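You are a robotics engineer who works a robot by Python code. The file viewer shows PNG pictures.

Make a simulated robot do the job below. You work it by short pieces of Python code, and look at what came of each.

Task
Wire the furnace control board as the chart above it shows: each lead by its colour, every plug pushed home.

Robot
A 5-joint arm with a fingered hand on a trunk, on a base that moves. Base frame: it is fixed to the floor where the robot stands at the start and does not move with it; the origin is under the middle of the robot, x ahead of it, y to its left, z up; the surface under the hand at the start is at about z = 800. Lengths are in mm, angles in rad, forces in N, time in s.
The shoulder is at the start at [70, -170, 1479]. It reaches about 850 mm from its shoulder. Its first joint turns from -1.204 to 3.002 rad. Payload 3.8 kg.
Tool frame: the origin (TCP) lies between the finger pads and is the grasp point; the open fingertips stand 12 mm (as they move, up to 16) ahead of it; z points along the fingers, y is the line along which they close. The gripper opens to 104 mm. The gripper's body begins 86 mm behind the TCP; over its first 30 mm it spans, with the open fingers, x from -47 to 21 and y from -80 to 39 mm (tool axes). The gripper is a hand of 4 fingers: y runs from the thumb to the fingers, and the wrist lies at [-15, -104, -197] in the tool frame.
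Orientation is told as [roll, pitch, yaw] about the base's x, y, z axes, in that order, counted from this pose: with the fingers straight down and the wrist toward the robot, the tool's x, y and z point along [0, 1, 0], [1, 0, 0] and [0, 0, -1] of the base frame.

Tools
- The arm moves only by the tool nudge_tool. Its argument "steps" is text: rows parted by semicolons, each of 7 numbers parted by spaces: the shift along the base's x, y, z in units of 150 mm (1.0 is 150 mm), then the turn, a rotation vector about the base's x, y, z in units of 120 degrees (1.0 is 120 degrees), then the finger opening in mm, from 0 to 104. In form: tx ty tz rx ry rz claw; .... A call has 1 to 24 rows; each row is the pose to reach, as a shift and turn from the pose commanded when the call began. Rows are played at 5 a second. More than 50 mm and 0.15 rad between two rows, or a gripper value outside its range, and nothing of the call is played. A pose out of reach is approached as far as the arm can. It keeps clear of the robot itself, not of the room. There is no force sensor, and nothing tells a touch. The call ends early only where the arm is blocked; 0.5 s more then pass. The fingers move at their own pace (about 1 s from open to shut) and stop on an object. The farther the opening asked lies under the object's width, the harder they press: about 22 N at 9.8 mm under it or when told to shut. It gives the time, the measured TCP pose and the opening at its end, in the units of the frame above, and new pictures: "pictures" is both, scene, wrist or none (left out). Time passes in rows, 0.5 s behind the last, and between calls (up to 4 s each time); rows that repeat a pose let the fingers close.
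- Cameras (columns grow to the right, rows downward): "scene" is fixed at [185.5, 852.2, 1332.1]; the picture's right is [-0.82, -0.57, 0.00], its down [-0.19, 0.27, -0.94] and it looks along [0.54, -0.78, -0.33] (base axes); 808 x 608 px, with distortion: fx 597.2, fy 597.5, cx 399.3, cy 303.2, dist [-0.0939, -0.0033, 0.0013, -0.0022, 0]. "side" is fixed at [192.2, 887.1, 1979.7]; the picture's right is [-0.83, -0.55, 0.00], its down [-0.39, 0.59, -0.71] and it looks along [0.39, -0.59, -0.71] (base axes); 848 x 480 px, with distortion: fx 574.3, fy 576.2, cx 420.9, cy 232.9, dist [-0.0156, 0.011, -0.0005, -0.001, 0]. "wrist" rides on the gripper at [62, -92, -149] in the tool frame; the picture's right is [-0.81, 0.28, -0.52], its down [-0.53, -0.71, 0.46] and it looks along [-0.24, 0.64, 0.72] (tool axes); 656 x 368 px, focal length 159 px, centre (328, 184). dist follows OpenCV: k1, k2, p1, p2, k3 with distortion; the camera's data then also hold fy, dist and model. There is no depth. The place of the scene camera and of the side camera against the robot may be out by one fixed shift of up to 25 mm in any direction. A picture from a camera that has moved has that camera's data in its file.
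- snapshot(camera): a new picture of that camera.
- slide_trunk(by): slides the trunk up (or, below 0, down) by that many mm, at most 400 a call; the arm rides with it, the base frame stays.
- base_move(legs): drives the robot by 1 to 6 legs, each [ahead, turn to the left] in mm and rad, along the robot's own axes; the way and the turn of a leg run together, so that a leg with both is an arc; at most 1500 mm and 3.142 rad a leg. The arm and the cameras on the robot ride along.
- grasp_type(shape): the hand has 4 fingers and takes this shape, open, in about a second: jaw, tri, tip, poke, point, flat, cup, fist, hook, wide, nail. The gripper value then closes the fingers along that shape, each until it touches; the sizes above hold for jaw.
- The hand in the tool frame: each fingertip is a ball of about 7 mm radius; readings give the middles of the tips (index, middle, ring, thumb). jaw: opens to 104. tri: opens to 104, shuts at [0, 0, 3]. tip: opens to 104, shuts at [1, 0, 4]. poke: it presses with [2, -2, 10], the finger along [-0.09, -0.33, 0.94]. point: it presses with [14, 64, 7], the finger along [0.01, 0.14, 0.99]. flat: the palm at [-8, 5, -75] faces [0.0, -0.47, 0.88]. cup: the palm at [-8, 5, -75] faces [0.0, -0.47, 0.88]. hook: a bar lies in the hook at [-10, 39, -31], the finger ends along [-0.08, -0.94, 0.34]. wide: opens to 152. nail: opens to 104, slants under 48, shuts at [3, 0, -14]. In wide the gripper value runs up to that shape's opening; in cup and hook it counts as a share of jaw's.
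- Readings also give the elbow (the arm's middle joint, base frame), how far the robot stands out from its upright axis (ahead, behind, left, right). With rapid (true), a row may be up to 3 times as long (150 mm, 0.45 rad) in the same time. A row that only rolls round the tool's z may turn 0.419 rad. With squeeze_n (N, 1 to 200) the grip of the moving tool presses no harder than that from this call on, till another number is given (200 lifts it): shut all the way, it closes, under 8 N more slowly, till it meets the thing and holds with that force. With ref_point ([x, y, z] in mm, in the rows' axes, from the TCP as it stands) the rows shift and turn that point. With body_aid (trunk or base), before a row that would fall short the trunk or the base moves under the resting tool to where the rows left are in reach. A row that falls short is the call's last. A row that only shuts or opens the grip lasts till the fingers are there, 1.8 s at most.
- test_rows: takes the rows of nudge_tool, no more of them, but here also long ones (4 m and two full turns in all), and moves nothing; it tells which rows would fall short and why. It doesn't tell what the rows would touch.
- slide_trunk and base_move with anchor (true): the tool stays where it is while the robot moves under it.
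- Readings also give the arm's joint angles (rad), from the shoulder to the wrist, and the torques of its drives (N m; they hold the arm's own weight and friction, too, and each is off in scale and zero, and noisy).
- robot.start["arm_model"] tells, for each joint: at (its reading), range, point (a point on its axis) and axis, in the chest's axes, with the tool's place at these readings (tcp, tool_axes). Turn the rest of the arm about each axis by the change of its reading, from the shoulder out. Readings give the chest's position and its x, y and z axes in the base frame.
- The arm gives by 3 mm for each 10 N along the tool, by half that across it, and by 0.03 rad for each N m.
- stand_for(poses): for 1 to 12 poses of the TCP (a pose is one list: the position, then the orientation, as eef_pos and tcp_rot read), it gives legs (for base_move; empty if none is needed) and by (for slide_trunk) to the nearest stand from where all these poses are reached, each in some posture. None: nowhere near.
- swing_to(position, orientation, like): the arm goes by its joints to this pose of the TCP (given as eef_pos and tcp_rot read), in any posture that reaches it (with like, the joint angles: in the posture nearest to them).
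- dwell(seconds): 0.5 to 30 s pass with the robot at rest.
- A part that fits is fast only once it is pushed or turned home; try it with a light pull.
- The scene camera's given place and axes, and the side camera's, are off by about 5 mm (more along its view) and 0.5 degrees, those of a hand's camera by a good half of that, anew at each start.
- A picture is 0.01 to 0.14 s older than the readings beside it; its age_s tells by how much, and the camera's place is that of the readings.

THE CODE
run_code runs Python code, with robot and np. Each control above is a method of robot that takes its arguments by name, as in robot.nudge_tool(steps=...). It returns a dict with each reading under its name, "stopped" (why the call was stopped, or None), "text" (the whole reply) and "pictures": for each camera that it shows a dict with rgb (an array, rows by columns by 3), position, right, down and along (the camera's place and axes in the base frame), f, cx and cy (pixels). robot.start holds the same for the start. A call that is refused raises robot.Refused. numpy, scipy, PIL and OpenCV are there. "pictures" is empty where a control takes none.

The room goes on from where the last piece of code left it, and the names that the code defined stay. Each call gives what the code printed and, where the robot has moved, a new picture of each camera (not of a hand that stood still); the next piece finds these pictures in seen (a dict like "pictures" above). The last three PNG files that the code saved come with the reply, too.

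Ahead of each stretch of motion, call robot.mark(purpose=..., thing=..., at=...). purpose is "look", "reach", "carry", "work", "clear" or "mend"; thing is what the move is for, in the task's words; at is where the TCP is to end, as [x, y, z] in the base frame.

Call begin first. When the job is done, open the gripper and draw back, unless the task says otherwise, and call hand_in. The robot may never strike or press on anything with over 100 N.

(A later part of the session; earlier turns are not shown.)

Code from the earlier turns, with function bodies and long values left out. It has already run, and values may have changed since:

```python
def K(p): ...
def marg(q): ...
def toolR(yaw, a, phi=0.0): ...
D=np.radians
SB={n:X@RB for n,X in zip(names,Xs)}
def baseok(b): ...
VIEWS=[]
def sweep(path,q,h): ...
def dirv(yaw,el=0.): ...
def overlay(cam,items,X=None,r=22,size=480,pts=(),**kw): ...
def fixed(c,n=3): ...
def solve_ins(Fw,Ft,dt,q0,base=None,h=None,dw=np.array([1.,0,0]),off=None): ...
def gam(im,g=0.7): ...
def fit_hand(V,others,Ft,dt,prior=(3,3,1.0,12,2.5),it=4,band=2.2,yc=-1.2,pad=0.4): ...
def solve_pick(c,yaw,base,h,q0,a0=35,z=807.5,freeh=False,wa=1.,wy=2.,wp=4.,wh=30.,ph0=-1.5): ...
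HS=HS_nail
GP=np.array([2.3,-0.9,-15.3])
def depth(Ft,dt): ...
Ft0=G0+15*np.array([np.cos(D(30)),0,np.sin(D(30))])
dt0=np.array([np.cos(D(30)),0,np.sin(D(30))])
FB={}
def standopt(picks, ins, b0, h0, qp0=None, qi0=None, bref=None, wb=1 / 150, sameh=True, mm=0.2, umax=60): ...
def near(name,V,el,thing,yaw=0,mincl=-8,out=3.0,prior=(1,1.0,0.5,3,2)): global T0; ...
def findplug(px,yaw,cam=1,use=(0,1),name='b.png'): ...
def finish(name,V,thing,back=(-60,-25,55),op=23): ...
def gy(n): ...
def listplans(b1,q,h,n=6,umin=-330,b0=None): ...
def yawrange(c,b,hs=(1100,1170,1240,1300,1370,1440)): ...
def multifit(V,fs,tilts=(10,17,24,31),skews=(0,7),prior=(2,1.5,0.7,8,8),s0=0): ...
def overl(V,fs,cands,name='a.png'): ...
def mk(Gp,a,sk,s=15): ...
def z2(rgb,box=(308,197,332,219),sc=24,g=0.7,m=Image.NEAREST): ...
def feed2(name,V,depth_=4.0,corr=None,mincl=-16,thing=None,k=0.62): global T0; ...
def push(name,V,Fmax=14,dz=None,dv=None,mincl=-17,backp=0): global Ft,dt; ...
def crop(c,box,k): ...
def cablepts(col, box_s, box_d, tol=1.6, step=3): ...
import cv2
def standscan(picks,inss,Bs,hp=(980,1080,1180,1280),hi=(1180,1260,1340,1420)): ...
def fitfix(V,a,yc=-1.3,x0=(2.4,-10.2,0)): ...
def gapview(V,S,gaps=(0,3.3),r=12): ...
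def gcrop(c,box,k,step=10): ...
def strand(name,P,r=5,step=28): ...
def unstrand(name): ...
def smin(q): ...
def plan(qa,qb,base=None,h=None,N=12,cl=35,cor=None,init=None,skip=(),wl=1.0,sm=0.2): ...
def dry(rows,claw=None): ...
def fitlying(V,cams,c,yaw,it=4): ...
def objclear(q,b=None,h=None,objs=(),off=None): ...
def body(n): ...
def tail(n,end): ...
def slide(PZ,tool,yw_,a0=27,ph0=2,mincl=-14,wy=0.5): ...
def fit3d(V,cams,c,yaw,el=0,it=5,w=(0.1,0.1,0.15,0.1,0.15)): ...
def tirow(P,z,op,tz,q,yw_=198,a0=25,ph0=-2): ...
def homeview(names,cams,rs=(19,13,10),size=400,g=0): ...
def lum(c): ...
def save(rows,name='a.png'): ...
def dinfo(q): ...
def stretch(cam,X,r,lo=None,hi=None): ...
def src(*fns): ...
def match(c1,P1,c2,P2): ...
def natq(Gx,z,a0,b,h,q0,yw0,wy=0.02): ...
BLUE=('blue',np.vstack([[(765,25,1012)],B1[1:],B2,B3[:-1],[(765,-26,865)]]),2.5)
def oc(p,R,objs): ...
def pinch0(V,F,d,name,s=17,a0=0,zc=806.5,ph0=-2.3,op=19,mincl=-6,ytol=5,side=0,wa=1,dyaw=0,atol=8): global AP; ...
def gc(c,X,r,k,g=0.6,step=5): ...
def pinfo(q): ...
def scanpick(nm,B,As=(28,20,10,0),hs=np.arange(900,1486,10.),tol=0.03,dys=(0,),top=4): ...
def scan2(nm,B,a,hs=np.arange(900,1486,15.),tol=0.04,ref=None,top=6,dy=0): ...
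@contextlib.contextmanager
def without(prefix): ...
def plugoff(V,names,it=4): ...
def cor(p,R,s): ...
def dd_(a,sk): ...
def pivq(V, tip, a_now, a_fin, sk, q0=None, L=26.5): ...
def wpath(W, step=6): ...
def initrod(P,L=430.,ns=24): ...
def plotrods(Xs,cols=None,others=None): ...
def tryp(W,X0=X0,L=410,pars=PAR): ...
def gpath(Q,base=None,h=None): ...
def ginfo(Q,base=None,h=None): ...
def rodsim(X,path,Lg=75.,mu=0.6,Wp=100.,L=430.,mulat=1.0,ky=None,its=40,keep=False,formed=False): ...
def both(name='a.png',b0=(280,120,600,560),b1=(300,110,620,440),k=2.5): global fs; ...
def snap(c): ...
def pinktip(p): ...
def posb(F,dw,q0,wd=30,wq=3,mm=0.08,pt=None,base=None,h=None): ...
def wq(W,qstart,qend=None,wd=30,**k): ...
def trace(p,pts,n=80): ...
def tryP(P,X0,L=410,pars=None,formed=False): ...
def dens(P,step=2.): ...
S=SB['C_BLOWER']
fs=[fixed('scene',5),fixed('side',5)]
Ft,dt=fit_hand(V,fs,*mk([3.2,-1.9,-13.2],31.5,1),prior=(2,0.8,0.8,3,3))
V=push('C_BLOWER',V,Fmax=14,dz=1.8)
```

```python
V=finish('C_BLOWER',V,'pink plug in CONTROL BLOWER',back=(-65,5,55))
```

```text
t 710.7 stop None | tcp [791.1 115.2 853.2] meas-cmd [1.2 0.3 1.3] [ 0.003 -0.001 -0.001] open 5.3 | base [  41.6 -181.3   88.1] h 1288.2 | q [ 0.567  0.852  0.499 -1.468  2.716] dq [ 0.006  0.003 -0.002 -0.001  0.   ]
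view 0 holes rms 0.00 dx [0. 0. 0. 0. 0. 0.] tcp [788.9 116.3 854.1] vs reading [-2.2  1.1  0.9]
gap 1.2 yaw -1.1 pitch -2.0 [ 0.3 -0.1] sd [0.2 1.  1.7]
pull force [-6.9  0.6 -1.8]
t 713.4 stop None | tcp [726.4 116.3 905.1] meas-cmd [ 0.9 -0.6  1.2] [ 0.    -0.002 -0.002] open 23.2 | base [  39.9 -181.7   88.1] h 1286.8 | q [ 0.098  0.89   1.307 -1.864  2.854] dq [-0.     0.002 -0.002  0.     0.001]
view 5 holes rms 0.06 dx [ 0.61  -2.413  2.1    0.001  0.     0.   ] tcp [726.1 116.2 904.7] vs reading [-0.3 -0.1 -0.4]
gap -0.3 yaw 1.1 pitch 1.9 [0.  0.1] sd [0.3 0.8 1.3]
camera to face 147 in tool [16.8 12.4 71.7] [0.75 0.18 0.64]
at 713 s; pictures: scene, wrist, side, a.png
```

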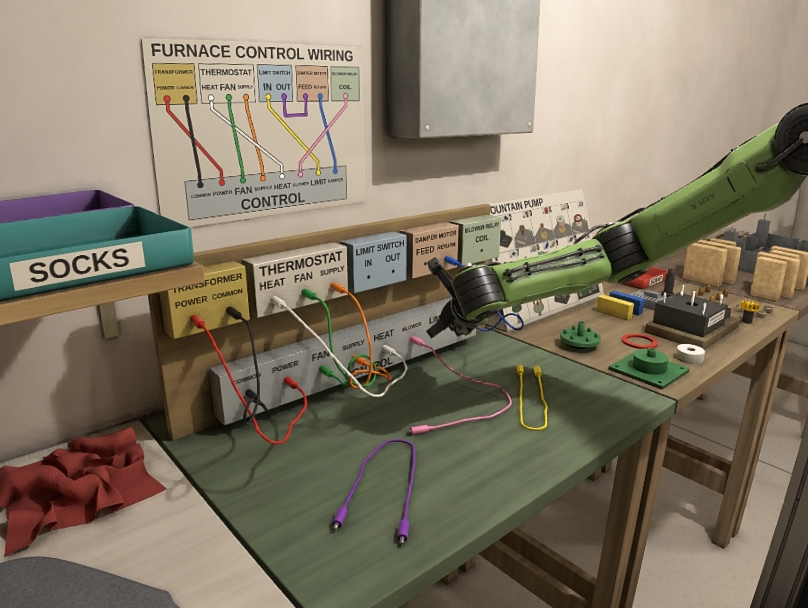

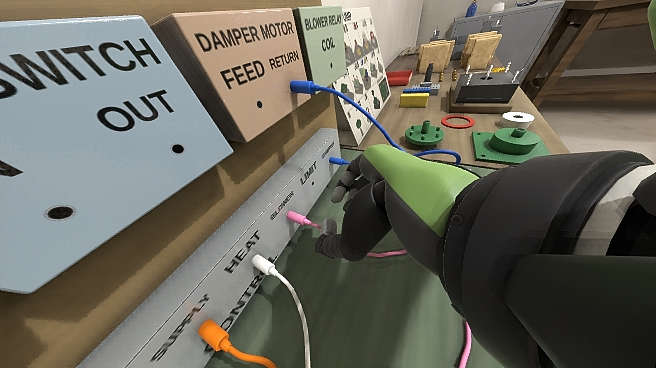

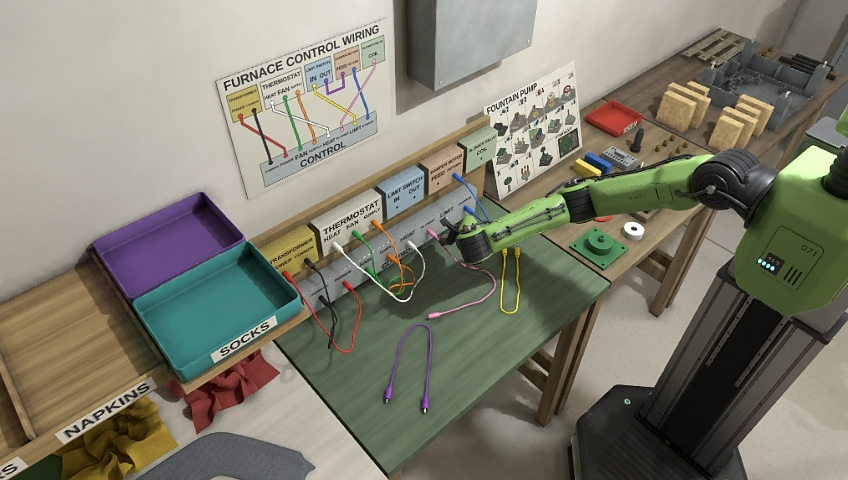

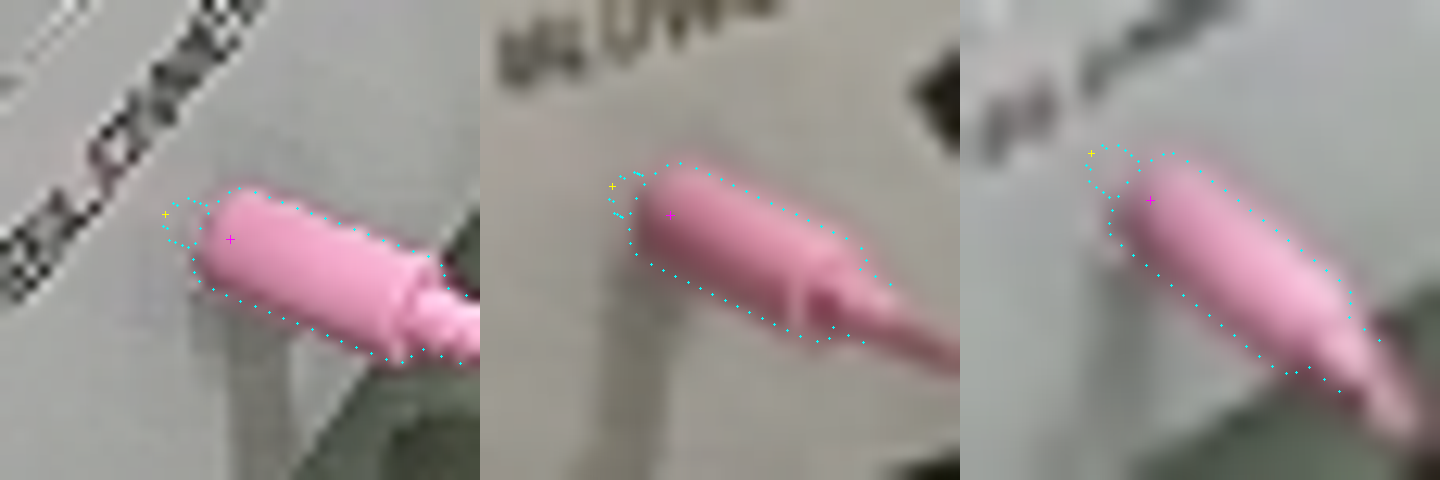

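```python
print(len(VIEWS),list(VIEWS[-1].keys()))
for i,v in enumerate(VIEWS):
    if i>len(VIEWS)-62: print(i,v.get('tag'),np.round(v['p']).astype(int).tolist(),end=' | ')
```

```text
179 ['pic', 'p', 'R', 'q', 'och', 'Rch', 'tips', 'tag', 'obs', 'dx', 'rms', 'tp', 'tR', 'cam']
118 above orangeB [494, 384, 825] | 119 lifted orangeB [497, 383, 816] | 120 via C_SUPPLY [752, 249, 862] | 121 near C_SUPPLY [777, 262, 846] | 122 feed C_SUPPLY [786, 261, 849] | 123 push C_SUPPLY [793, 262, 852] | 124 pull C_SUPPLY [792, 259, 852] | 125 released C_SUPPLY [731, 229, 911] | 126 hover orangeA [513, 388, 824] | 127 lifted orangeA [522, 397, 817] | 128 via TH_SUPPLY [768, 302, 1003] | 129 near TH_SUPPLY [778, 303, 1000] | 130 feed TH_SUPPLY [786, 305, 1001] | 131 push TH_SUPPLY [795, 305, 1003] | 132 pull TH_SUPPLY [791, 304, 1002] | 133 released TH_SUPPLY [728, 289, 1057] | 134 hover white2 [508, 435, 836] | 135 lifted white2 [527, 447, 820] | 136 pre TH_HEAT [767, 416, 1002] | 137 near TH_HEAT [779, 415, 1000] | 138 near2 TH_HEAT [779, 415, 1000] | 139 feed TH_HEAT [785, 416, 1002] | 140 push TH_HEAT [793, 416, 1006] | 141 more TH_HEAT [796, 417, 1005] | 142 pull TH_HEAT [791, 415, 1004] | 143 released TH_HEAT [724, 408, 1061] | 144 stand purple [673, 104, 1006] | 145 hover purple2 [692, 97, 831] | 146 stuck purple2 [706, 93, 799] | 147 down purple2 [697, 92, 796] | 148 pinched purple2 [696, 93, 792] | 149 tilted purple2 [663, 179, 795] | 150 drag purple [508, 350, 843] | 151 lift purple [387, 367, 1164] | 152 pre L_OUT [758, 169, 996] | 153 near L_OUT [773, 170, 997] | 154 wait L_OUT [773, 170, 997] | 155 lift purple 2 [440, 301, 1165] | 156 lay purple [463, 412, 829] | 157 parked purple [446, 424, 857] | 158 hover pink1 [549, -56, 833] | 159 lifted pink1 [541, -47, 816] | 160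 dangle pink [421, 384, 1293] | 161 above level pink [644, 153, 816] | 162 level pink [654, 175, 794] | 163 pre C_BLOWER [765, 120, 844] | 164 near C_BLOWER [778, 126, 838] | 165 unhook pink [687, 158, 1200] | 166 before lay [687, 158, 1200] | 167 turned [545, 336, 1278] | 168 above setdown [728, 127, 822] | 169 set down [728, 126, 794] | 170 regrip hover [727, 127, 815] | 171 pink1 regrip [731, 128, 818] | 172 pink1 regrip [731, 128, 818] | 173 pre C_BLOWER [760, 112, 849] | 174 near C_BLOWER [780, 116, 851] | 175 feed C_BLOWER [784, 115, 853] | 176 push C_BLOWER [794, 116, 852] | 177 pull C_BLOWER [791, 115, 853] | 178 released C_BLOWER [726, 116, 905] |
at 713 s; pictures: none, as the robot has not moved
```

```python
up=lambda im,k=1.4:cv2.resize(gam(im,0.7),None,fx=k,fy=k,interpolation=cv2.INTER_CUBIC)
g=lambda i:up(VIEWS[i]['cam']['rgb'] if 'cam' in VIEWS[i] else VIEWS[i]['pic']['rgb'])
save([[g(150),g(151)],[g(152),g(153)],[g(154),g(155)]])
```

```text
at 713 s; pictures: a.png
```

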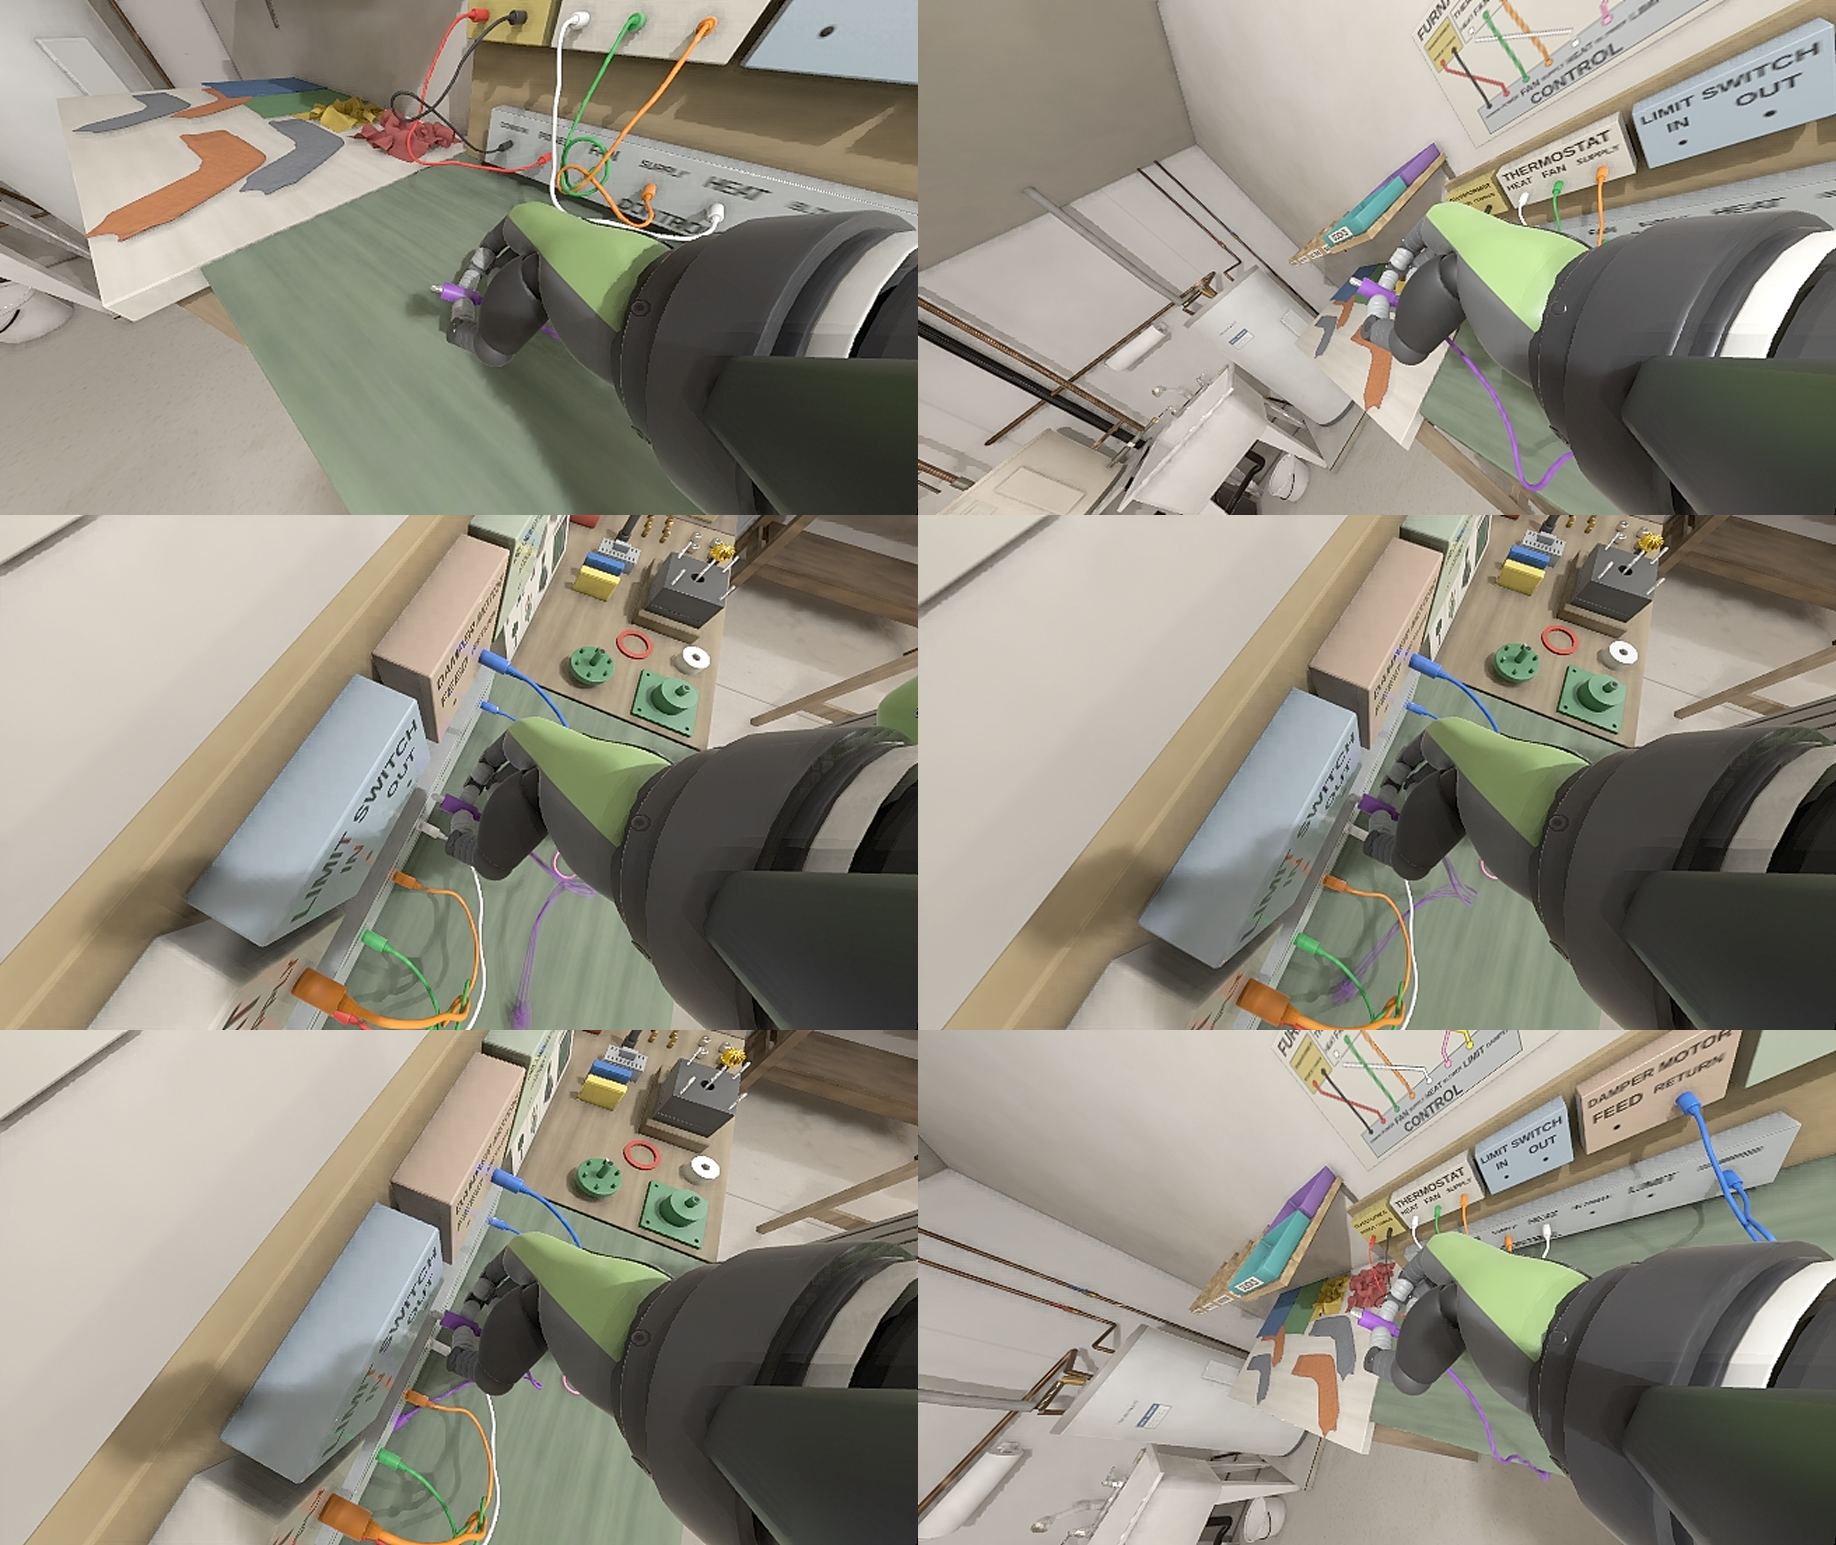

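```python
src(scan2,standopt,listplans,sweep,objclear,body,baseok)
Fy1,dy1,_=findplug((504,250),-40,name='a.png'); Fy2,dy2,_=findplug((517,251),-46,name='b.png'); Fp,dp_,_=findplug((433,315),80,name='c.png')
FB['yellow1']=(Fy1,dy1);FB['yellow2']=(Fy2,dy2);FB['pink2']=(Fp,dp_)
```

```text
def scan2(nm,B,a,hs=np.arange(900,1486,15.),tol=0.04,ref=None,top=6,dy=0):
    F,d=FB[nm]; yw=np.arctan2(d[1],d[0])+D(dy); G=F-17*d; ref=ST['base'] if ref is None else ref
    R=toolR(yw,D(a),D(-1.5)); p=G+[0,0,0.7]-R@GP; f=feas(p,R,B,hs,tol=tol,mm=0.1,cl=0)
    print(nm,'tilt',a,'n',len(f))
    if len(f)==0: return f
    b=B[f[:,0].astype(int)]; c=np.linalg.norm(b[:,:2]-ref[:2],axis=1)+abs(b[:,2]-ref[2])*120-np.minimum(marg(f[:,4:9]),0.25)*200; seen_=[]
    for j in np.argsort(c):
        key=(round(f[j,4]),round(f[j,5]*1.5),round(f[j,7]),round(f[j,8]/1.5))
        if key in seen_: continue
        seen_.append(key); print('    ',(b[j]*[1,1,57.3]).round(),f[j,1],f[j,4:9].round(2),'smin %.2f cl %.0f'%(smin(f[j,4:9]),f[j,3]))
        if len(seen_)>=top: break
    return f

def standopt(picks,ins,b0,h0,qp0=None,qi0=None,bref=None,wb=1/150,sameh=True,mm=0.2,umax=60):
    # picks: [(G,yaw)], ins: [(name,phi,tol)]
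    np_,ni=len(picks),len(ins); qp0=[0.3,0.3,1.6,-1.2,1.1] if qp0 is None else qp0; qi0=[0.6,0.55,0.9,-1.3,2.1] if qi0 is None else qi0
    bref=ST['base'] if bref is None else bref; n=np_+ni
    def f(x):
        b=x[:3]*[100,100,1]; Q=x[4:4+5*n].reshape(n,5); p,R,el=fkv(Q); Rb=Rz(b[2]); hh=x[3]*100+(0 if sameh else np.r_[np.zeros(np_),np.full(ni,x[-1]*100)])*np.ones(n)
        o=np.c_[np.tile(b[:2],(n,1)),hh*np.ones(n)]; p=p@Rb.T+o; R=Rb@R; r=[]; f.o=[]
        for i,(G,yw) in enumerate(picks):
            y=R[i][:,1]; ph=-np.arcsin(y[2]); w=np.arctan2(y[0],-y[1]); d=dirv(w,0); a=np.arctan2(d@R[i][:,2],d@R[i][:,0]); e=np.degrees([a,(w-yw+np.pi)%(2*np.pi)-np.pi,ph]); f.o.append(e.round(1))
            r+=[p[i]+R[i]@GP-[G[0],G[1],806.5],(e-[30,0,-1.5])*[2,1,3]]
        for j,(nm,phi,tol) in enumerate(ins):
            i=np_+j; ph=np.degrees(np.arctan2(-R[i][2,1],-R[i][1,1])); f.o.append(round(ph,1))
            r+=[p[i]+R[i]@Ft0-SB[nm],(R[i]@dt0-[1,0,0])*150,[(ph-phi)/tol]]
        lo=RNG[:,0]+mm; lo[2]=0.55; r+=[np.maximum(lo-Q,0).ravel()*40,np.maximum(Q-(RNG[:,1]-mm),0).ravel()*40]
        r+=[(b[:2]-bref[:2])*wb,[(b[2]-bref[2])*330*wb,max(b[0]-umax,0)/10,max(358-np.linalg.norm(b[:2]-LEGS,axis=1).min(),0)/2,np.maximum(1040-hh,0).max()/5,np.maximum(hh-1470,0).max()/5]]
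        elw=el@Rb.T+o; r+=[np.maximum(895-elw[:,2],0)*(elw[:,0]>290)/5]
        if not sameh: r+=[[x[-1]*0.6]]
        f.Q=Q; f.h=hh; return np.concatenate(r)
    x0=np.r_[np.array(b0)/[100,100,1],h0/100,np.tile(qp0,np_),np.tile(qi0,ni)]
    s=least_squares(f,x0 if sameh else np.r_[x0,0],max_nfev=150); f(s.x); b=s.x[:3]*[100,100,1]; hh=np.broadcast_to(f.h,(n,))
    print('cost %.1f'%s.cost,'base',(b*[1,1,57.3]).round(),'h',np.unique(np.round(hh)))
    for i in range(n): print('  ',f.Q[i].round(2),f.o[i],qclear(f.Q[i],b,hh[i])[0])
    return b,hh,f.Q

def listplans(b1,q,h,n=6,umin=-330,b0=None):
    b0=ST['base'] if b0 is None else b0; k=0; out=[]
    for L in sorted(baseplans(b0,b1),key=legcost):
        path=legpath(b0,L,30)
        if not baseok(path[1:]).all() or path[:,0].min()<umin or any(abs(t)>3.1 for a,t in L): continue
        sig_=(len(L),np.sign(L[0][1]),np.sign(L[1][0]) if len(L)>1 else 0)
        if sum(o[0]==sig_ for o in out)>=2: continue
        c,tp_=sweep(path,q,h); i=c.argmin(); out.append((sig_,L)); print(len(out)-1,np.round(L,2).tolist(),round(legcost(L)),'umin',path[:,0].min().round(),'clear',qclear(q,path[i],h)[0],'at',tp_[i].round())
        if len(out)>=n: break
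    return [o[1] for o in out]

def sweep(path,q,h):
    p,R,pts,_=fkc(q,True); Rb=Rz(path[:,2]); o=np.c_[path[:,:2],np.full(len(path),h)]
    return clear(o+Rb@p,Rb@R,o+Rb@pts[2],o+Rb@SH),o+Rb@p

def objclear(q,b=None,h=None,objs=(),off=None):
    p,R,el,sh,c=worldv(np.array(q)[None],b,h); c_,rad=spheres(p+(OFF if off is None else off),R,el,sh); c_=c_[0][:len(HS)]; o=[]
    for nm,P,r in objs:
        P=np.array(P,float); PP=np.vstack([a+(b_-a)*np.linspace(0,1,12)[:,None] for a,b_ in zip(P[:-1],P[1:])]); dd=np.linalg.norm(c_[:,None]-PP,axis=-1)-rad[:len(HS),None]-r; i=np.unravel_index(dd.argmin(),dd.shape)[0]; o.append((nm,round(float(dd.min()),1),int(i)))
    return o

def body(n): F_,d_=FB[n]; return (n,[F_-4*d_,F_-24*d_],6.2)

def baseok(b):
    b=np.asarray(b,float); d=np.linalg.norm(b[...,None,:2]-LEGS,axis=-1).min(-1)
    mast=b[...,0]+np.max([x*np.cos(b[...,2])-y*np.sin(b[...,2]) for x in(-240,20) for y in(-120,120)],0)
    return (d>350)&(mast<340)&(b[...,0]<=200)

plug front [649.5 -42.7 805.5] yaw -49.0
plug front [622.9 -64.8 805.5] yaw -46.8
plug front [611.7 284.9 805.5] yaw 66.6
at 713 s; pictures: a.png, b.png, c.png
```

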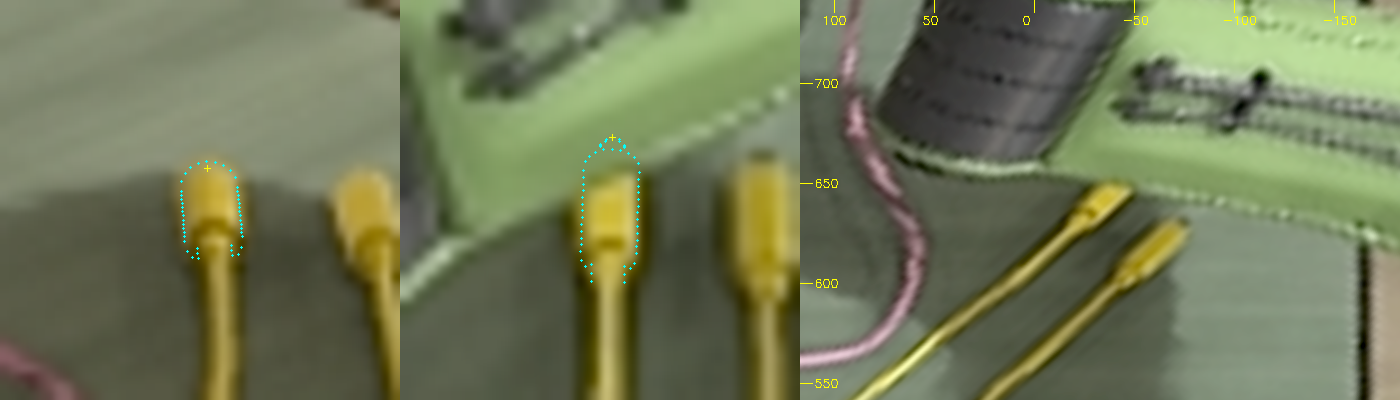

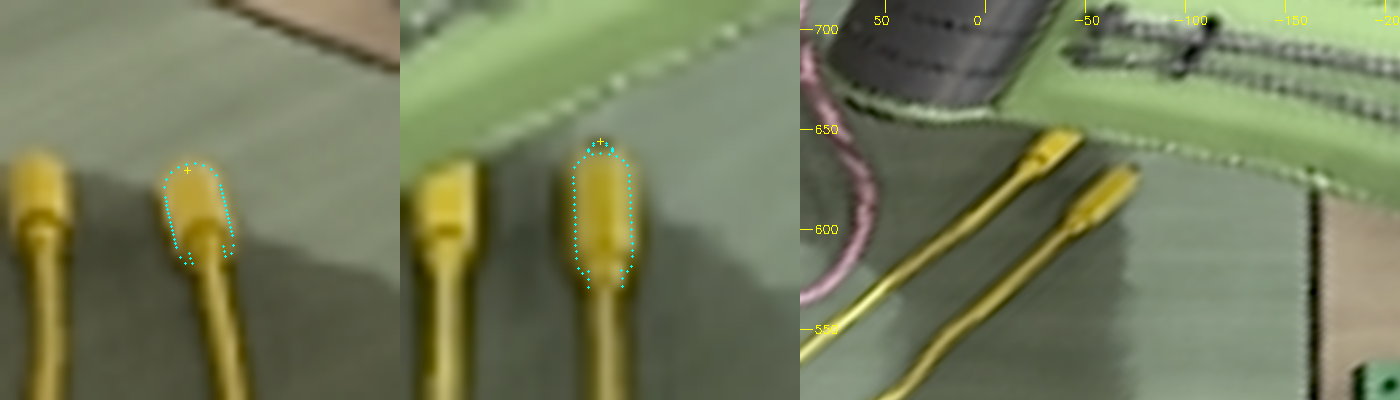

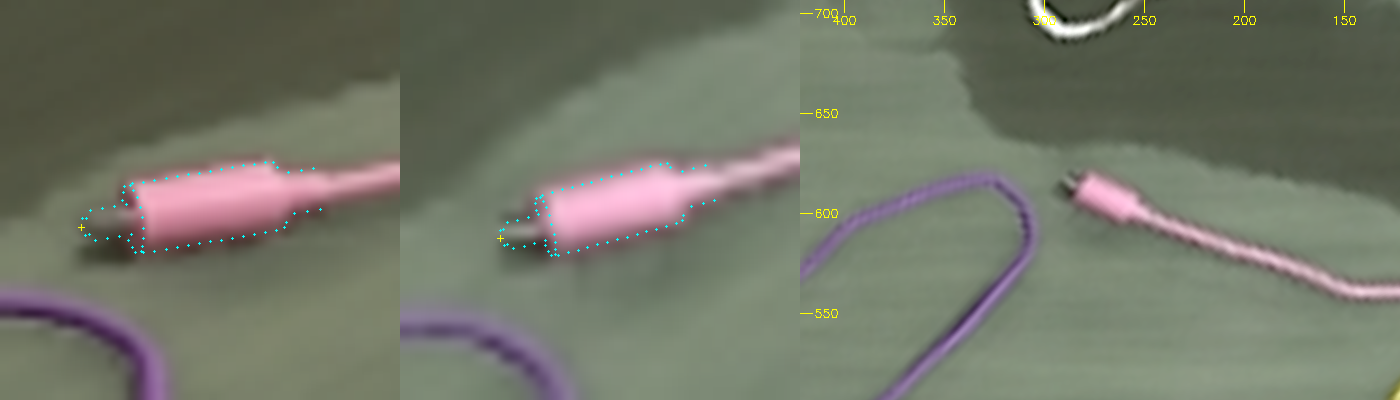

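```python
FB['yellow1']=(np.array([654,-46,805.5]),dirv(D(-42),0));FB['yellow2']=(np.array([629,-71,805.5]),dirv(D(-46),0))
F,d=FB['yellow1']; G=F-17*d
strand('pink',[(765,116,863),(720,112,850),(670,90,825)],4)
with without('blue#'):
    for b0,h0 in (((-80,-20,D(65)),1215),((-100,-100,D(75)),1170),((0,-150,D(85)),1170)):
        b,hh,Q=standopt([(G,D(-42))],[('C_LIMIT',10,4)],b0,h0,qp0=[0.49,0.8,0.7,-1.9,2.89],qi0=[0.6,0.8,0.7,-1.6,2.6],mm=0.08)
        print(objclear(Q[0],b,hh[0],[BLUE],off=0),objclear(Q[1],b,hh[1],[BLUE],off=0))
for a in (20,25,28,30,32):
    R=toolR(D(-42),D(a),D(-1.5)); p=G+[0,0,0.7]-R@GP; print(a,oc(p,R,[BLUE]))
print(HS.round().astype(int).tolist())
```

```text
cost 1.9 base [-70.   0.  61.] h [1223.]
   [ 0.5   0.76  0.72 -1.93  2.93] [30.   0.  -1.5] (1.1, 15, 'table')
   [ 0.71  0.84  0.62 -1.35  2.3 ] 13.4 (-2.0, 30, 'upper')
[('blue', 0.7, 26)] [('blue', 6.8, 27)]
cost 1.9 base [-70.   0.  61.] h [1223.]
   [ 0.5   0.76  0.72 -1.93  2.93] [30.   0.  -1.5] (1.1, 15, 'table')
   [ 0.71  0.84  0.62 -1.35  2.3 ] 13.4 (-2.0, 30, 'upper')
[('blue', 0.7, 26)] [('blue', 6.8, 27)]
cost 1.9 base [-70.   0.  61.] h [1223.]
   [ 0.5   0.76  0.72 -1.93  2.93] [30.   0.  -1.5] (1.1, 15, 'table')
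   [ 0.71  0.84  0.62 -1.35  2.3 ] 13.4 (-2.0, 30, 'upper')
[('blue', 0.7, 26)] [('blue', 6.8, 27)]
20 [[(27, -7.1), (26, -2.0), (30, -1.2)]]
25 [[(26, -2.8), (30, -2.3), (27, 0.1)]]
28 [[(26, -1.0), (30, 0.1), (27, 4.1)]]
30 [[(26, 1.0), (30, 2.7), (27, 6.9)]]
32 [[(26, 3.4), (30, 5.9), (27, 9.9)]]
[[4, 33, -20, 8], [6, 38, -32, 8], [9, 42, -44, 9], [11, 39, -60, 9], [13, 35, -75, 11], [1, -37, -22, 8], [0, -38, -38, 9], [0, -38, -54, 10], [0, -30, -72, 15], [0, -28, -95, 14], [-10, 37, -30, 9], [-10, 24, -28, 8], [-10, 12, -27, 8], [-9, -4, -42, 7], [-29, 30, -40, 9], [-27, 8, -35, 8], [-25, -7, -50, 7], [-30, 33, -62, 9], [-31, 26, -82, 16], [-31, 0, -97, 16], [-31, -26, -110, 16], [-12, 26, -82, 16], [-12, 0, -97, 16], [-12, -26, -110, 16], [8, 26, -82, 16], [8, 0, -97, 16], [8, -26, -110, 16], [-15, -52, -127, 37], [-15, -72, -153, 36], [-15, -104, -197, 50], [66, -101, -159, 23], [40, -75, -140, 12]]
at 713 s; pictures: none, as the robot has not moved
```

```python
def pickscan(G,yw,a,bs,hs,q0):
    out=[]
    for b in bs:
        q,h,e,er=solve_pick(G,yw,b,hs,np.array(q0),a0=a,z=806.2,freeh=True,wa=2,wy=1.5,wh=1000)
        if er<0.3: out.append((b,h,q,e))
    return out
bs=[np.array([u,v,D(p)]) for u in (-120,-70,-20,30) for v in (-180,-120,-60,0,60) for p in (55,62,70,78,86,94)]
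bs=[b for b in bs if baseok(b)]
o=pickscan(G,D(-42),30,bs,1200,[0.5,0.76,0.72,-1.9,2.9])
o=[x for x in o if abs(x[3][0]-30)<1.5 and abs(x[3][1])<3]
o.sort(key=lambda x:-marg(x[2]))
for b,h,q,e in o[:25]:
    qi,ph,er=solve_ins(SB['C_LIMIT'],Ft0,dt0,np.array([0.7,0.84,0.62,-1.4,2.4]),base=b,h=h); print((b*[1,1,57.3]).round(),round(h),q.round(2),e,'| ins',qi.round(2),ph,er)
```

```text
[-120.    0.   70.] 1177 [ 0.65  0.95  0.35 -1.75  2.82] [30.   0.  -1.5] | ins [ 1.04  1.05  0.08 -1.01  2.14] 20.5 8.16
[-120.  -60.   78.] 1155 [ 0.72  1.02  0.21 -1.74  2.83] [30.   0.  -1.5] | ins [ 1.06  1.14  0.04 -1.03  2.18] 20.9 10.86
[-120. -120.   86.] 1102 [ 0.77  1.14  0.18 -1.82  2.81] [30.   0.  -1.5] | ins [ 1.16  1.27  0.04 -1.1   2.17] 25.0 12.72
[-120.   60.   62.] 1159 [ 0.58  0.92  0.6  -1.87  2.76] [30.   0.  -1.5] | ins [ 1.11  1.    0.13 -1.07  2.05] 22.5 2.82
[-120.   60.   70.] 1202 [ 0.66  0.99  0.13 -1.54  2.78] [30.  -0.  -1.5] | ins [ 0.88  1.08  0.08 -0.96  2.15] 12.4 11.32
[-70.  60.  62.] 1284 [ 0.51  0.77  0.38 -1.6   2.92] [30.  -0.  -1.5] | ins [ 0.69  0.86  0.33 -1.07  2.29] 11.8 0.0
[-70.   0.  62.] 1235 [ 0.51  0.76  0.66 -1.88  2.94] [30.  -0.  -1.5] | ins [ 0.71  0.84  0.57 -1.31  2.31] 13.4 0.0
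[-70.   0.  70.] 1280 [ 0.62  0.81  0.13 -1.51  2.96] [30.  -0.  -1.5] | ins [ 0.79  0.93  0.11 -0.97  2.32] 13.6 0.0
[ -70. -120.   78.] 1228 [ 0.72  0.86  0.17 -1.7   2.98] [29.2  0.5 -1.6] | ins [ 0.95  0.99  0.07 -1.06  2.35] 19.8 0.0
[ -70. -180.   86.] 1181 [ 0.79  0.96  0.1  -1.76  2.98] [29.8  0.1 -1.5] | ins [ 1.01  1.1   0.04 -1.11  2.36] 21.2 2.47
[-70. -60.  70.] 1249 [ 0.61  0.78  0.37 -1.74  2.98] [29.8  0.2 -1.5] | ins [ 0.79  0.89  0.32 -1.17  2.36] 15.4 0.0
[-20.  60.  55.] 1297 [ 0.33  0.65  0.83 -1.84  2.98] [29.4  0.8 -1.7] | ins [ 0.46  0.74  0.85 -1.36  2.39] 10.7 0.0
[-120. -180.   94.] 1014 [ 0.79  1.3   0.27 -1.99  2.73] [30.4  2.  -1.2] | ins [ 1.73  1.51  0.04 -1.14  2.06] 54.3 11.47
[ -70. -180.   78.] 1165 [ 0.72  0.85  0.48 -1.99  2.98] [29.1  1.5 -0.9] | ins [ 1.    0.97  0.29 -1.29  2.37] 22.9 0.0
[-70.  60.  55.] 1202 [ 0.45  0.77  0.89 -1.99  2.84] [29.3  0.4 -1.1] | ins [ 0.7   0.82  0.75 -1.41  2.22] 12.7 0.0
[-120. -120.   94.] 1038 [ 0.81  1.34  0.05 -1.84  2.73] [29.5 -2.5 -1.9] | ins [ 1.4   1.52  0.04 -1.16  2.05] 34.8 11.31
[-120.    0.   78.] 1162 [ 0.71  1.08  0.05 -1.61  2.81] [31.1 -2.4 -2.4] | ins [ 0.94  1.18  0.04 -1.02  2.15] 13.2 9.05
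at 713 s; pictures: none, as the robot has not moved
```

```python
Bs=np.array([[-88,25,D(p)] for p in range(30,111,3)]); Bs=Bs[baseok(Bs)]; print(len(Bs)); ref=np.array([-88,25,D(65)])
FB['pfree']=(np.array([505,195,805.5]),dirv(D(155),0)); FB['pfree2']=(np.array([490,130,805.5]),dirv(D(175),0)); FB['pfree3']=(np.array([560,320,805.5]),dirv(D(130),0))
with without('blue#'):
    for nm in ('pink2','purple2','purple1','pfree','pfree2','pfree3','yellow2'): f=scan2(nm,Bs,28,ref=ref,top=3)
    for nm in ('C_LIMIT','D_FEED','L_OUT','L_IN','B_COIL'):
        o=[]
        for p in (45,53,61,69,77,85):
            b=np.array([-88,25,D(p)]); h=1230 if nm[0]=='C' else 1330; q,ph,er=solve_ins(SB[nm],Ft0,dt0,np.array([0.75,0.84,0.62,-1.4,2.4]),base=b,h=h); o.append((p,ph,round(float(q[2]),2),er))
        print(nm,o)
```

```text
27
pink2 tilt 28 n 56
     [-88.  25.  66.] 1215.0 [ 0.08  0.73  1.52 -1.19  1.82] smin 0.42 cl 2
     [-88.  25.  81.] 1305.0 [-0.27  0.89  1.29 -0.89  2.29] smin 0.34 cl 2
     [-88.  25.  96.] 1350.0 [-0.56  0.93  1.07 -0.68  2.69] smin 0.28 cl 2
purple2 tilt 28 n 19
     [-88.  25.  84.] 1140.0 [-0.8   1.76  1.77 -0.38  2.64] smin 0.27 cl 2
     [-88.  25.  93.] 1230.0 [-0.68  1.3   1.58 -0.32  2.26] smin 0.28 cl 2
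     [-88.  25.  96.] 1260.0 [-0.67  1.2   1.49 -0.28  2.2 ] smin 0.30 cl 2
purple1 tilt 28 n 6
     [-88.  25.  87.] 1110.0 [-0.83  1.83  1.44 -0.1   2.76] smin 0.33 cl 2
     [-88.  25. 102.] 1230.0 [-0.72  1.32  1.16 -0.01  2.41] smin 0.30 cl 2
pfree tilt 28 n 13
     [-88.  25.  57.] 1080.0 [-0.72  1.86  1.52  0.55  2.09] smin 0.49 cl 2
     [-88.  25.  75.] 1230.0 [-0.84  1.37  1.21  0.62  1.81] smin 0.48 cl 2
     [-88.  25.  51.] 975.0 [-0.57  2.07  1.57  0.64  2.28] smin 0.49 cl 2
pfree2 tilt 28 n 14
     [-88.  25.  60.] 1125.0 [-0.9   1.8   1.31  0.92  1.74] smin 0.55 cl 2
     [-88.  25.  84.] 1245.0 [-0.95  1.24  0.87  1.1   1.52] smin 0.50 cl 2
     [-88.  25.  99.] 1260.0 [-0.93  0.99  0.46  1.37  1.47] smin 0.41 cl 2
pfree3 tilt 28 n 18
     [-88.  25.  66.] 1080.0 [-0.78  1.92  1.51  0.11  2.57] smin 0.40 cl 2
     [-88.  25.  78.] 1185.0 [-0.75  1.49  1.35  0.14  2.28] smin 0.40 cl 2
     [-88.  25.  84.] 1230.0 [-0.76  1.34  1.21  0.2   2.2 ] smin 0.38 cl 2
yellow2 tilt 28 n 0
C_LIMIT [(45, 32.7, 0.15, 5.29), (53, 25.8, 0.26, 0.0), (61, 16.7, 0.36, 0.0), (69, 9.0, 0.3, 0.0), (77, 6.1, 0.04, 1.5), (85, -7.8, 0.04, 12.71)]
D_FEED [(45, 35.4, 0.23, 0.0), (53, 26.5, 0.48, 0.0), (61, 18.1, 0.54, 0.0), (69, 9.2, 0.51, 0.0), (77, 1.0, 0.39, 0.0), (85, 0.4, 0.06, 0.0)]
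L_OUT [(45, 42.2, 0.14, 11.1), (53, 38.2, 0.11, 3.13), (61, 30.5, 0.28, 0.0), (69, 22.8, 0.32, 0.0), (77, 17.2, 0.21, 0.0), (85, 12.8, 0.04, 3.72)]
L_IN [(45, 47.0, 0.14, 22.35), (53, 42.7, 0.12, 13.38), (61, 38.5, 0.08, 7.27), (69, 34.4, 0.04, 4.16), (77, 28.4, 0.04, 4.56), (85, 19.9, 0.04, 9.49)]
B_COIL [(45, 18.5, 0.57, 0.0), (53, 8.7, 0.65, 0.0), (61, -2.2, 0.64, 0.0), (69, -13.3, 0.55, 0.0), (77, -21.4, 0.32, 0.0), (85, -27.4, 0.04, 8.12)]
at 713 s; pictures: none, as the robot has not moved
```

```python
def insopts(nm,u,v,phmin,phmax,ps=range(36,96,4),hs=(1150,1200,1250,1300,1350,1400)):
    best=None
    for p in ps:
        for h in hs:
            b=np.array([u,v,D(p)]); q,ph,er=solve_ins(SB[nm]+[7,0,0],Ft0,dt0,np.array([0.9,0.84,0.62,-1.4,2.3]),base=b,h=h)
            if er<0.1 and phmin<=ph<=phmax:
                sc=min(marg(q)*2,smin(q))
                if best is None or sc>best[0]: best=(round(sc,2),p,h,ph,q.round(2).tolist())
    return best
for u,v in ((-70,30),(-70,60),(-70,100),(-50,100),(-60,140)):
    o=pickscan(G,D(-42),30,[np.array([u,v,D(p)]) for p in range(44,72,3)],1200,[0.5,0.76,0.72,-1.9,2.9]); o.sort(key=lambda x:-min(marg(x[2]),0.2*smin(x[2])/0.3)); b,h,q,e=o[0]
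    print((u,v),'pick',round(b[2]*57.3),round(h),q.round(2),e,'smin %.2f'%smin(q))
    for nm,a,b_ in (('C_LIMIT',5,16),('L_IN',10,38),('L_OUT',10,28),('D_FEED',0,14),('B_COIL',5,25)): print('    ',nm,insopts(nm,u,v,a,b_))
```

```text
(-70, 30) pick 59 1227 [ 0.47  0.76  0.75 -1.91  2.91] [30.  -0.  -1.5] smin 0.34
     C_LIMIT (np.float64(0.34), 60, 1150, 10.2, [0.73, 0.91, 0.79, -1.53, 2.2])
     L_IN (np.float64(0.52), 92, 1150, 11.5, [0.96, 1.38, 0.44, -1.61, 2.15])
     L_OUT (np.float64(0.45), 76, 1150, 14.8, [0.98, 1.15, 0.75, -1.76, 2.14])
     D_FEED (np.float64(0.42), 68, 1200, 6.5, [0.78, 1.08, 0.87, -1.74, 2.13])
     B_COIL (np.float64(0.4), 52, 1150, 10.6, [0.94, 1.02, 0.95, -1.74, 1.89])
(-70, 60) pick 59 1261 [ 0.47  0.76  0.59 -1.75  2.91] [30.  -0.  -1.5] smin 0.31
     C_LIMIT (np.float64(0.35), 60, 1150, 6.2, [0.66, 0.95, 0.81, -1.54, 2.19])
     L_IN (np.float64(0.49), 84, 1150, 10.9, [0.93, 1.27, 0.63, -1.71, 2.14])
     L_OUT (np.float64(0.44), 72, 1150, 14.3, [0.96, 1.12, 0.81, -1.78, 2.11])
     D_FEED (np.float64(0.44), 68, 1200, 1.0, [0.69, 1.12, 0.89, -1.75, 2.11])
     B_COIL (np.float64(0.41), 52, 1150, 6.6, [0.89, 1.07, 0.95, -1.71, 1.87])
(-70, 100) pick 56 1260 [ 0.44  0.76  0.63 -1.74  2.87] [30.  -0.  -1.5] smin 0.31
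     C_LIMIT (np.float64(0.34), 56, 1150, 6.6, [0.67, 0.93, 0.83, -1.52, 2.14])
     L_IN (np.float64(0.46), 76, 1150, 12.4, [0.94, 1.17, 0.77, -1.77, 2.12])
     L_OUT (np.float64(0.41), 68, 1150, 12.8, [0.94, 1.1, 0.87, -1.8, 2.08])
     D_FEED (np.float64(0.43), 64, 1200, 0.8, [0.69, 1.1, 0.94, -1.74, 2.08])
     B_COIL (np.float64(0.39), 48, 1150, 8.9, [0.95, 1.03, 0.9, -1.66, 1.81])
(-50, 100) pick 53 1257 [ 0.38  0.73  0.82 -1.85  2.89] [30.  -0.  -1.5] smin 0.34
     C_LIMIT (np.float64(0.36), 52, 1150, 8.3, [0.65, 0.86, 0.98, -1.6, 2.16])
     L_IN (np.float64(0.4), 68, 1200, 13.8, [0.86, 0.98, 0.92, -1.81, 2.21])
     L_OUT (np.float64(0.39), 60, 1200, 15.5, [0.87, 0.91, 1.0, -1.81, 2.16])
     D_FEED (np.float64(0.41), 60, 1250, 1.7, [0.61, 1.0, 1.03, -1.75, 2.16])
     B_COIL (np.float64(0.4), 44, 1150, 9.4, [0.92, 0.96, 1.04, -1.75, 1.82])
(-60, 140) pick 53 1275 [ 0.4   0.75  0.64 -1.69  2.86] [30.  -0.  -1.5] smin 0.31
     C_LIMIT (np.float64(0.35), 52, 1150, 5.4, [0.63, 0.91, 0.91, -1.54, 2.12])
     L_IN (np.float64(0.4), 64, 1200, 14.8, [0.88, 0.96, 0.91, -1.77, 2.17])
     L_OUT (np.float64(0.4), 60, 1200, 11.5, [0.83, 0.97, 0.98, -1.78, 2.11])
     D_FEED (np.float64(0.41), 56, 1200, 5.5, [0.75, 1.01, 1.03, -1.76, 2.03])
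     B_COIL (np.float64(0.38), 44, 1150, 8.1, [0.95, 1.01, 0.93, -1.65, 1.77])
at 713 s; pictures: none, as the robot has not moved
```

```python
Bs=np.array([[-58,70,D(p)] for p in range(30,121,3)]); Bs=Bs[baseok(Bs)]; ref=np.array([-58,70,D(60)])
FB['yfree']=(np.array([490,210,805.5]),dirv(D(95),0))
with without('blue#'):
    for nm in ('pink2','purple2','purple1','pfree','pfree3','yfree'): f=scan2(nm,Bs,28,ref=ref,top=4)
o=pickscan(G,D(-42),30,[np.array([-58,70,D(p)]) for p in range(52,64,2)],1200,[0.5,0.76,0.72,-1.9,2.9])
for b,h,q,e in o:
    qi,ph,er=solve_ins(SB['C_LIMIT']+[5,0,0],Ft0,dt0,np.array([0.7,0.84,0.62,-1.4,2.4]),base=b,h=h); print(round(b[2]*57.3),round(h),q.round(2),e,'smin %.2f'%smin(q),'| ins',qi.round(2),ph,er)
```

```text
pink2 tilt 28 n 39
     [-58.  70.  60.] 1185.0 [ 0.03  0.72  1.75 -1.31  1.78] smin 0.43 cl 2
     [-58.  70.  75.] 1275.0 [-0.38  0.94  1.57 -1.03  2.32] smin 0.34 cl 2
     [-58.  70.  81.] 1305.0 [-0.5   0.96  1.47 -0.93  2.49] smin 0.33 cl 2
     [-58.  70.  84.] 1305.0 [-0.61  1.01  1.47 -0.91  2.63] smin 0.31 cl 2
purple2 tilt 28 n 26
     [-58.  70.  75.] 1095.0 [-0.75  1.93  2.   -0.49  2.7 ] smin 0.28 cl 2
     [-58.  70.  78.] 1125.0 [-0.78  1.81  1.97 -0.5   2.61] smin 0.26 cl 2
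     [-58.  70.  87.] 1215.0 [-0.72  1.33  1.8  -0.46  2.24] smin 0.26 cl 2
     [-58.  70.  93.] 1305.0 [-0.6   0.99  1.52 -0.3   1.95] smin 0.35 cl 2
purple1 tilt 28 n 18
     [-58.  70.  81.] 1110.0 [-0.8   1.88  1.66 -0.24  2.73] smin 0.32 cl 2
     [-58.  70.  93.] 1215.0 [-0.73  1.39  1.46 -0.2   2.38] smin 0.29 cl 2
     [-58.  70.  99.] 1275.0 [-0.66  1.17  1.26 -0.1   2.21] smin 0.31 cl 2
     [-58.  70. 105.] 1335.0 [-0.55  0.98  0.97  0.06  2.07] smin 0.28 cl 2
pfree tilt 28 n 11
     [-58.  70.  48.] 1050.0 [-0.69  1.99  1.67  0.52  2.11] smin 0.48 cl 2
     [-58.  70.  84.] 1305.0 [-0.9   1.09  1.02  0.74  1.63] smin 0.42 cl 2
     [-58.  70.  90.] 1335.0 [-0.8   0.94  0.78  0.88  1.57] smin 0.37 cl 2
     [-58.  70. 114.] 1290.0 [ 2.63  2.44  0.48 -1.7  -1.54] smin 0.26 cl 2
pfree3 tilt 28 n 18
     [-58.  70.  60.] 1080.0 [-0.75  1.94  1.68  0.03  2.51] smin 0.40 cl 2
     [-58.  70.  75.] 1215.0 [-0.79  1.43  1.45  0.07  2.18] smin 0.40 cl 2
     [-58.  70.  90.] 1335.0 [-0.63  0.99  0.94  0.35  1.9 ] smin 0.32 cl 2
     [-58.  70.  96.] 1365.0 [-0.56  0.88  0.67  0.51  1.86] smin 0.26 cl 2
yfree tilt 28 n 45
     [-58.  70.  60.] 1215.0 [-0.69  1.17  2.06 -0.8   2.15] smin 0.20 cl 2
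     [-58.  70.  60.] 1245.0 [-0.61  0.99  1.97 -0.75  1.96] smin 0.27 cl 2
     [-58.  70.  60.] 1305.0 [-0.5   0.76  1.77 -0.62  1.71] smin 0.40 cl 2
     [-58.  70.  60.] 1440.0 [-0.24  0.46  1.15 -0.21  1.39] smin 0.34 cl 2
52 1214 [ 0.44  0.73  0.94 -1.99  2.83] [27.2  1.  -0.2] smin 0.37 | ins [ 0.69  0.78  0.77 -1.4   2.22] 14.3 0.0
54 1215 [ 0.41  0.75  0.93 -1.99  2.87] [30.  -0.  -1.5] smin 0.37 | ins [ 0.66  0.81  0.78 -1.41  2.24] 12.0 0.0
56 1256 [ 0.42  0.73  0.75 -1.84  2.91] [30.  -0.  -1.5] smin 0.33 | ins [ 0.64  0.81  0.63 -1.27  2.28] 12.0 0.0
58 1281 [ 0.44  0.73  0.59 -1.72  2.93] [30.  -0.  -1.5] smin 0.30 | ins [ 0.65  0.81  0.5  -1.16  2.3 ] 12.1 0.0
60 1298 [ 0.47  0.73  0.45 -1.62  2.94] [30.  -0.  -1.5] smin 0.28 | ins [ 0.67  0.83  0.37 -1.06  2.3 ] 12.3 0.0
62 1307 [ 0.5   0.75  0.31 -1.53  2.94] [30.  -0.  -1.5] smin 0.27 | ins [ 0.7   0.85  0.23 -0.96  2.3 ] 12.7 0.0
at 713 s; pictures: none, as the robot has not moved
```

```python
bS=np.array([-58,70,D(57.5)]); hS=1272
R=toolR(D(-42),D(30),D(-1.5)); p=G+[0,0,0.7]-R@GP; PB=dens(BLUE[1])
def hb(p,R): 
    c_=p+HS[:,:3]@R.T; dd=np.linalg.norm(c_[:,None]-PB,axis=-1)-HS[:,3:4]-2.5; return dd.min()
for dz in (0,20,40):
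    print('dz',dz)
    for du in (0,-20,-40,-60,-90): print('  du',du,[int(hb(p+[du,dv,dz],R)) for dv in (-20,-10,0,10,20,40)])
print('camera',(p+R@HS[30,:3]).round(),'body',(p+R@HS[26,:3]).round(),(p+R@HS[27,:3]).round(),'mount',(p+R@HS[31,:3]).round())
# re-measure the blue loop now
fs=[fixed('scene',4),fixed('side',4)]
save([[overlay(fs[0],[],X=np.array([660,10,940.]),r=50,size=600,pts=list(BLUE[1])),overlay(V['cam'],[],X=np.array([660,10,940.]),r=90,size=600,pts=list(BLUE[1]))]])
```

```text
dz 0
  du 0 [-14, -6, 0, 5, 12, 20]
  du -20 [-13, -5, 4, 10, 16, 26]
  du -40 [-1, 5, 13, 20, 24, 37]
  du -60 [-6, 2, 12, 22, 32, 49]
  du -90 [5, 11, 19, 28, 37, 56]
dz 20
  du 0 [-17, -13, -13, -3, -3, 5]
  du -20 [-16, -7, -9, -3, 5, 12]
  du -40 [-3, 2, 8, 10, 16, 27]
  du -60 [2, 8, 16, 25, 32, 43]
  du -90 [20, 23, 29, 35, 43, 60]
dz 40
  du 0 [-18, -15, -10, -6, -15, -2]
  du -20 [-21, -11, -14, -8, 0, 6]
  du -40 [-7, -1, 5, 6, 11, 22]
  du -60 [10, 14, 20, 25, 27, 38]
  du -90 [32, 35, 39, 45, 51, 60]
camera [699.  54. 960.] body [628.  14. 890.] [624.  52. 893.] mount [671.  43. 931.]
at 713 s; pictures: a.png
```

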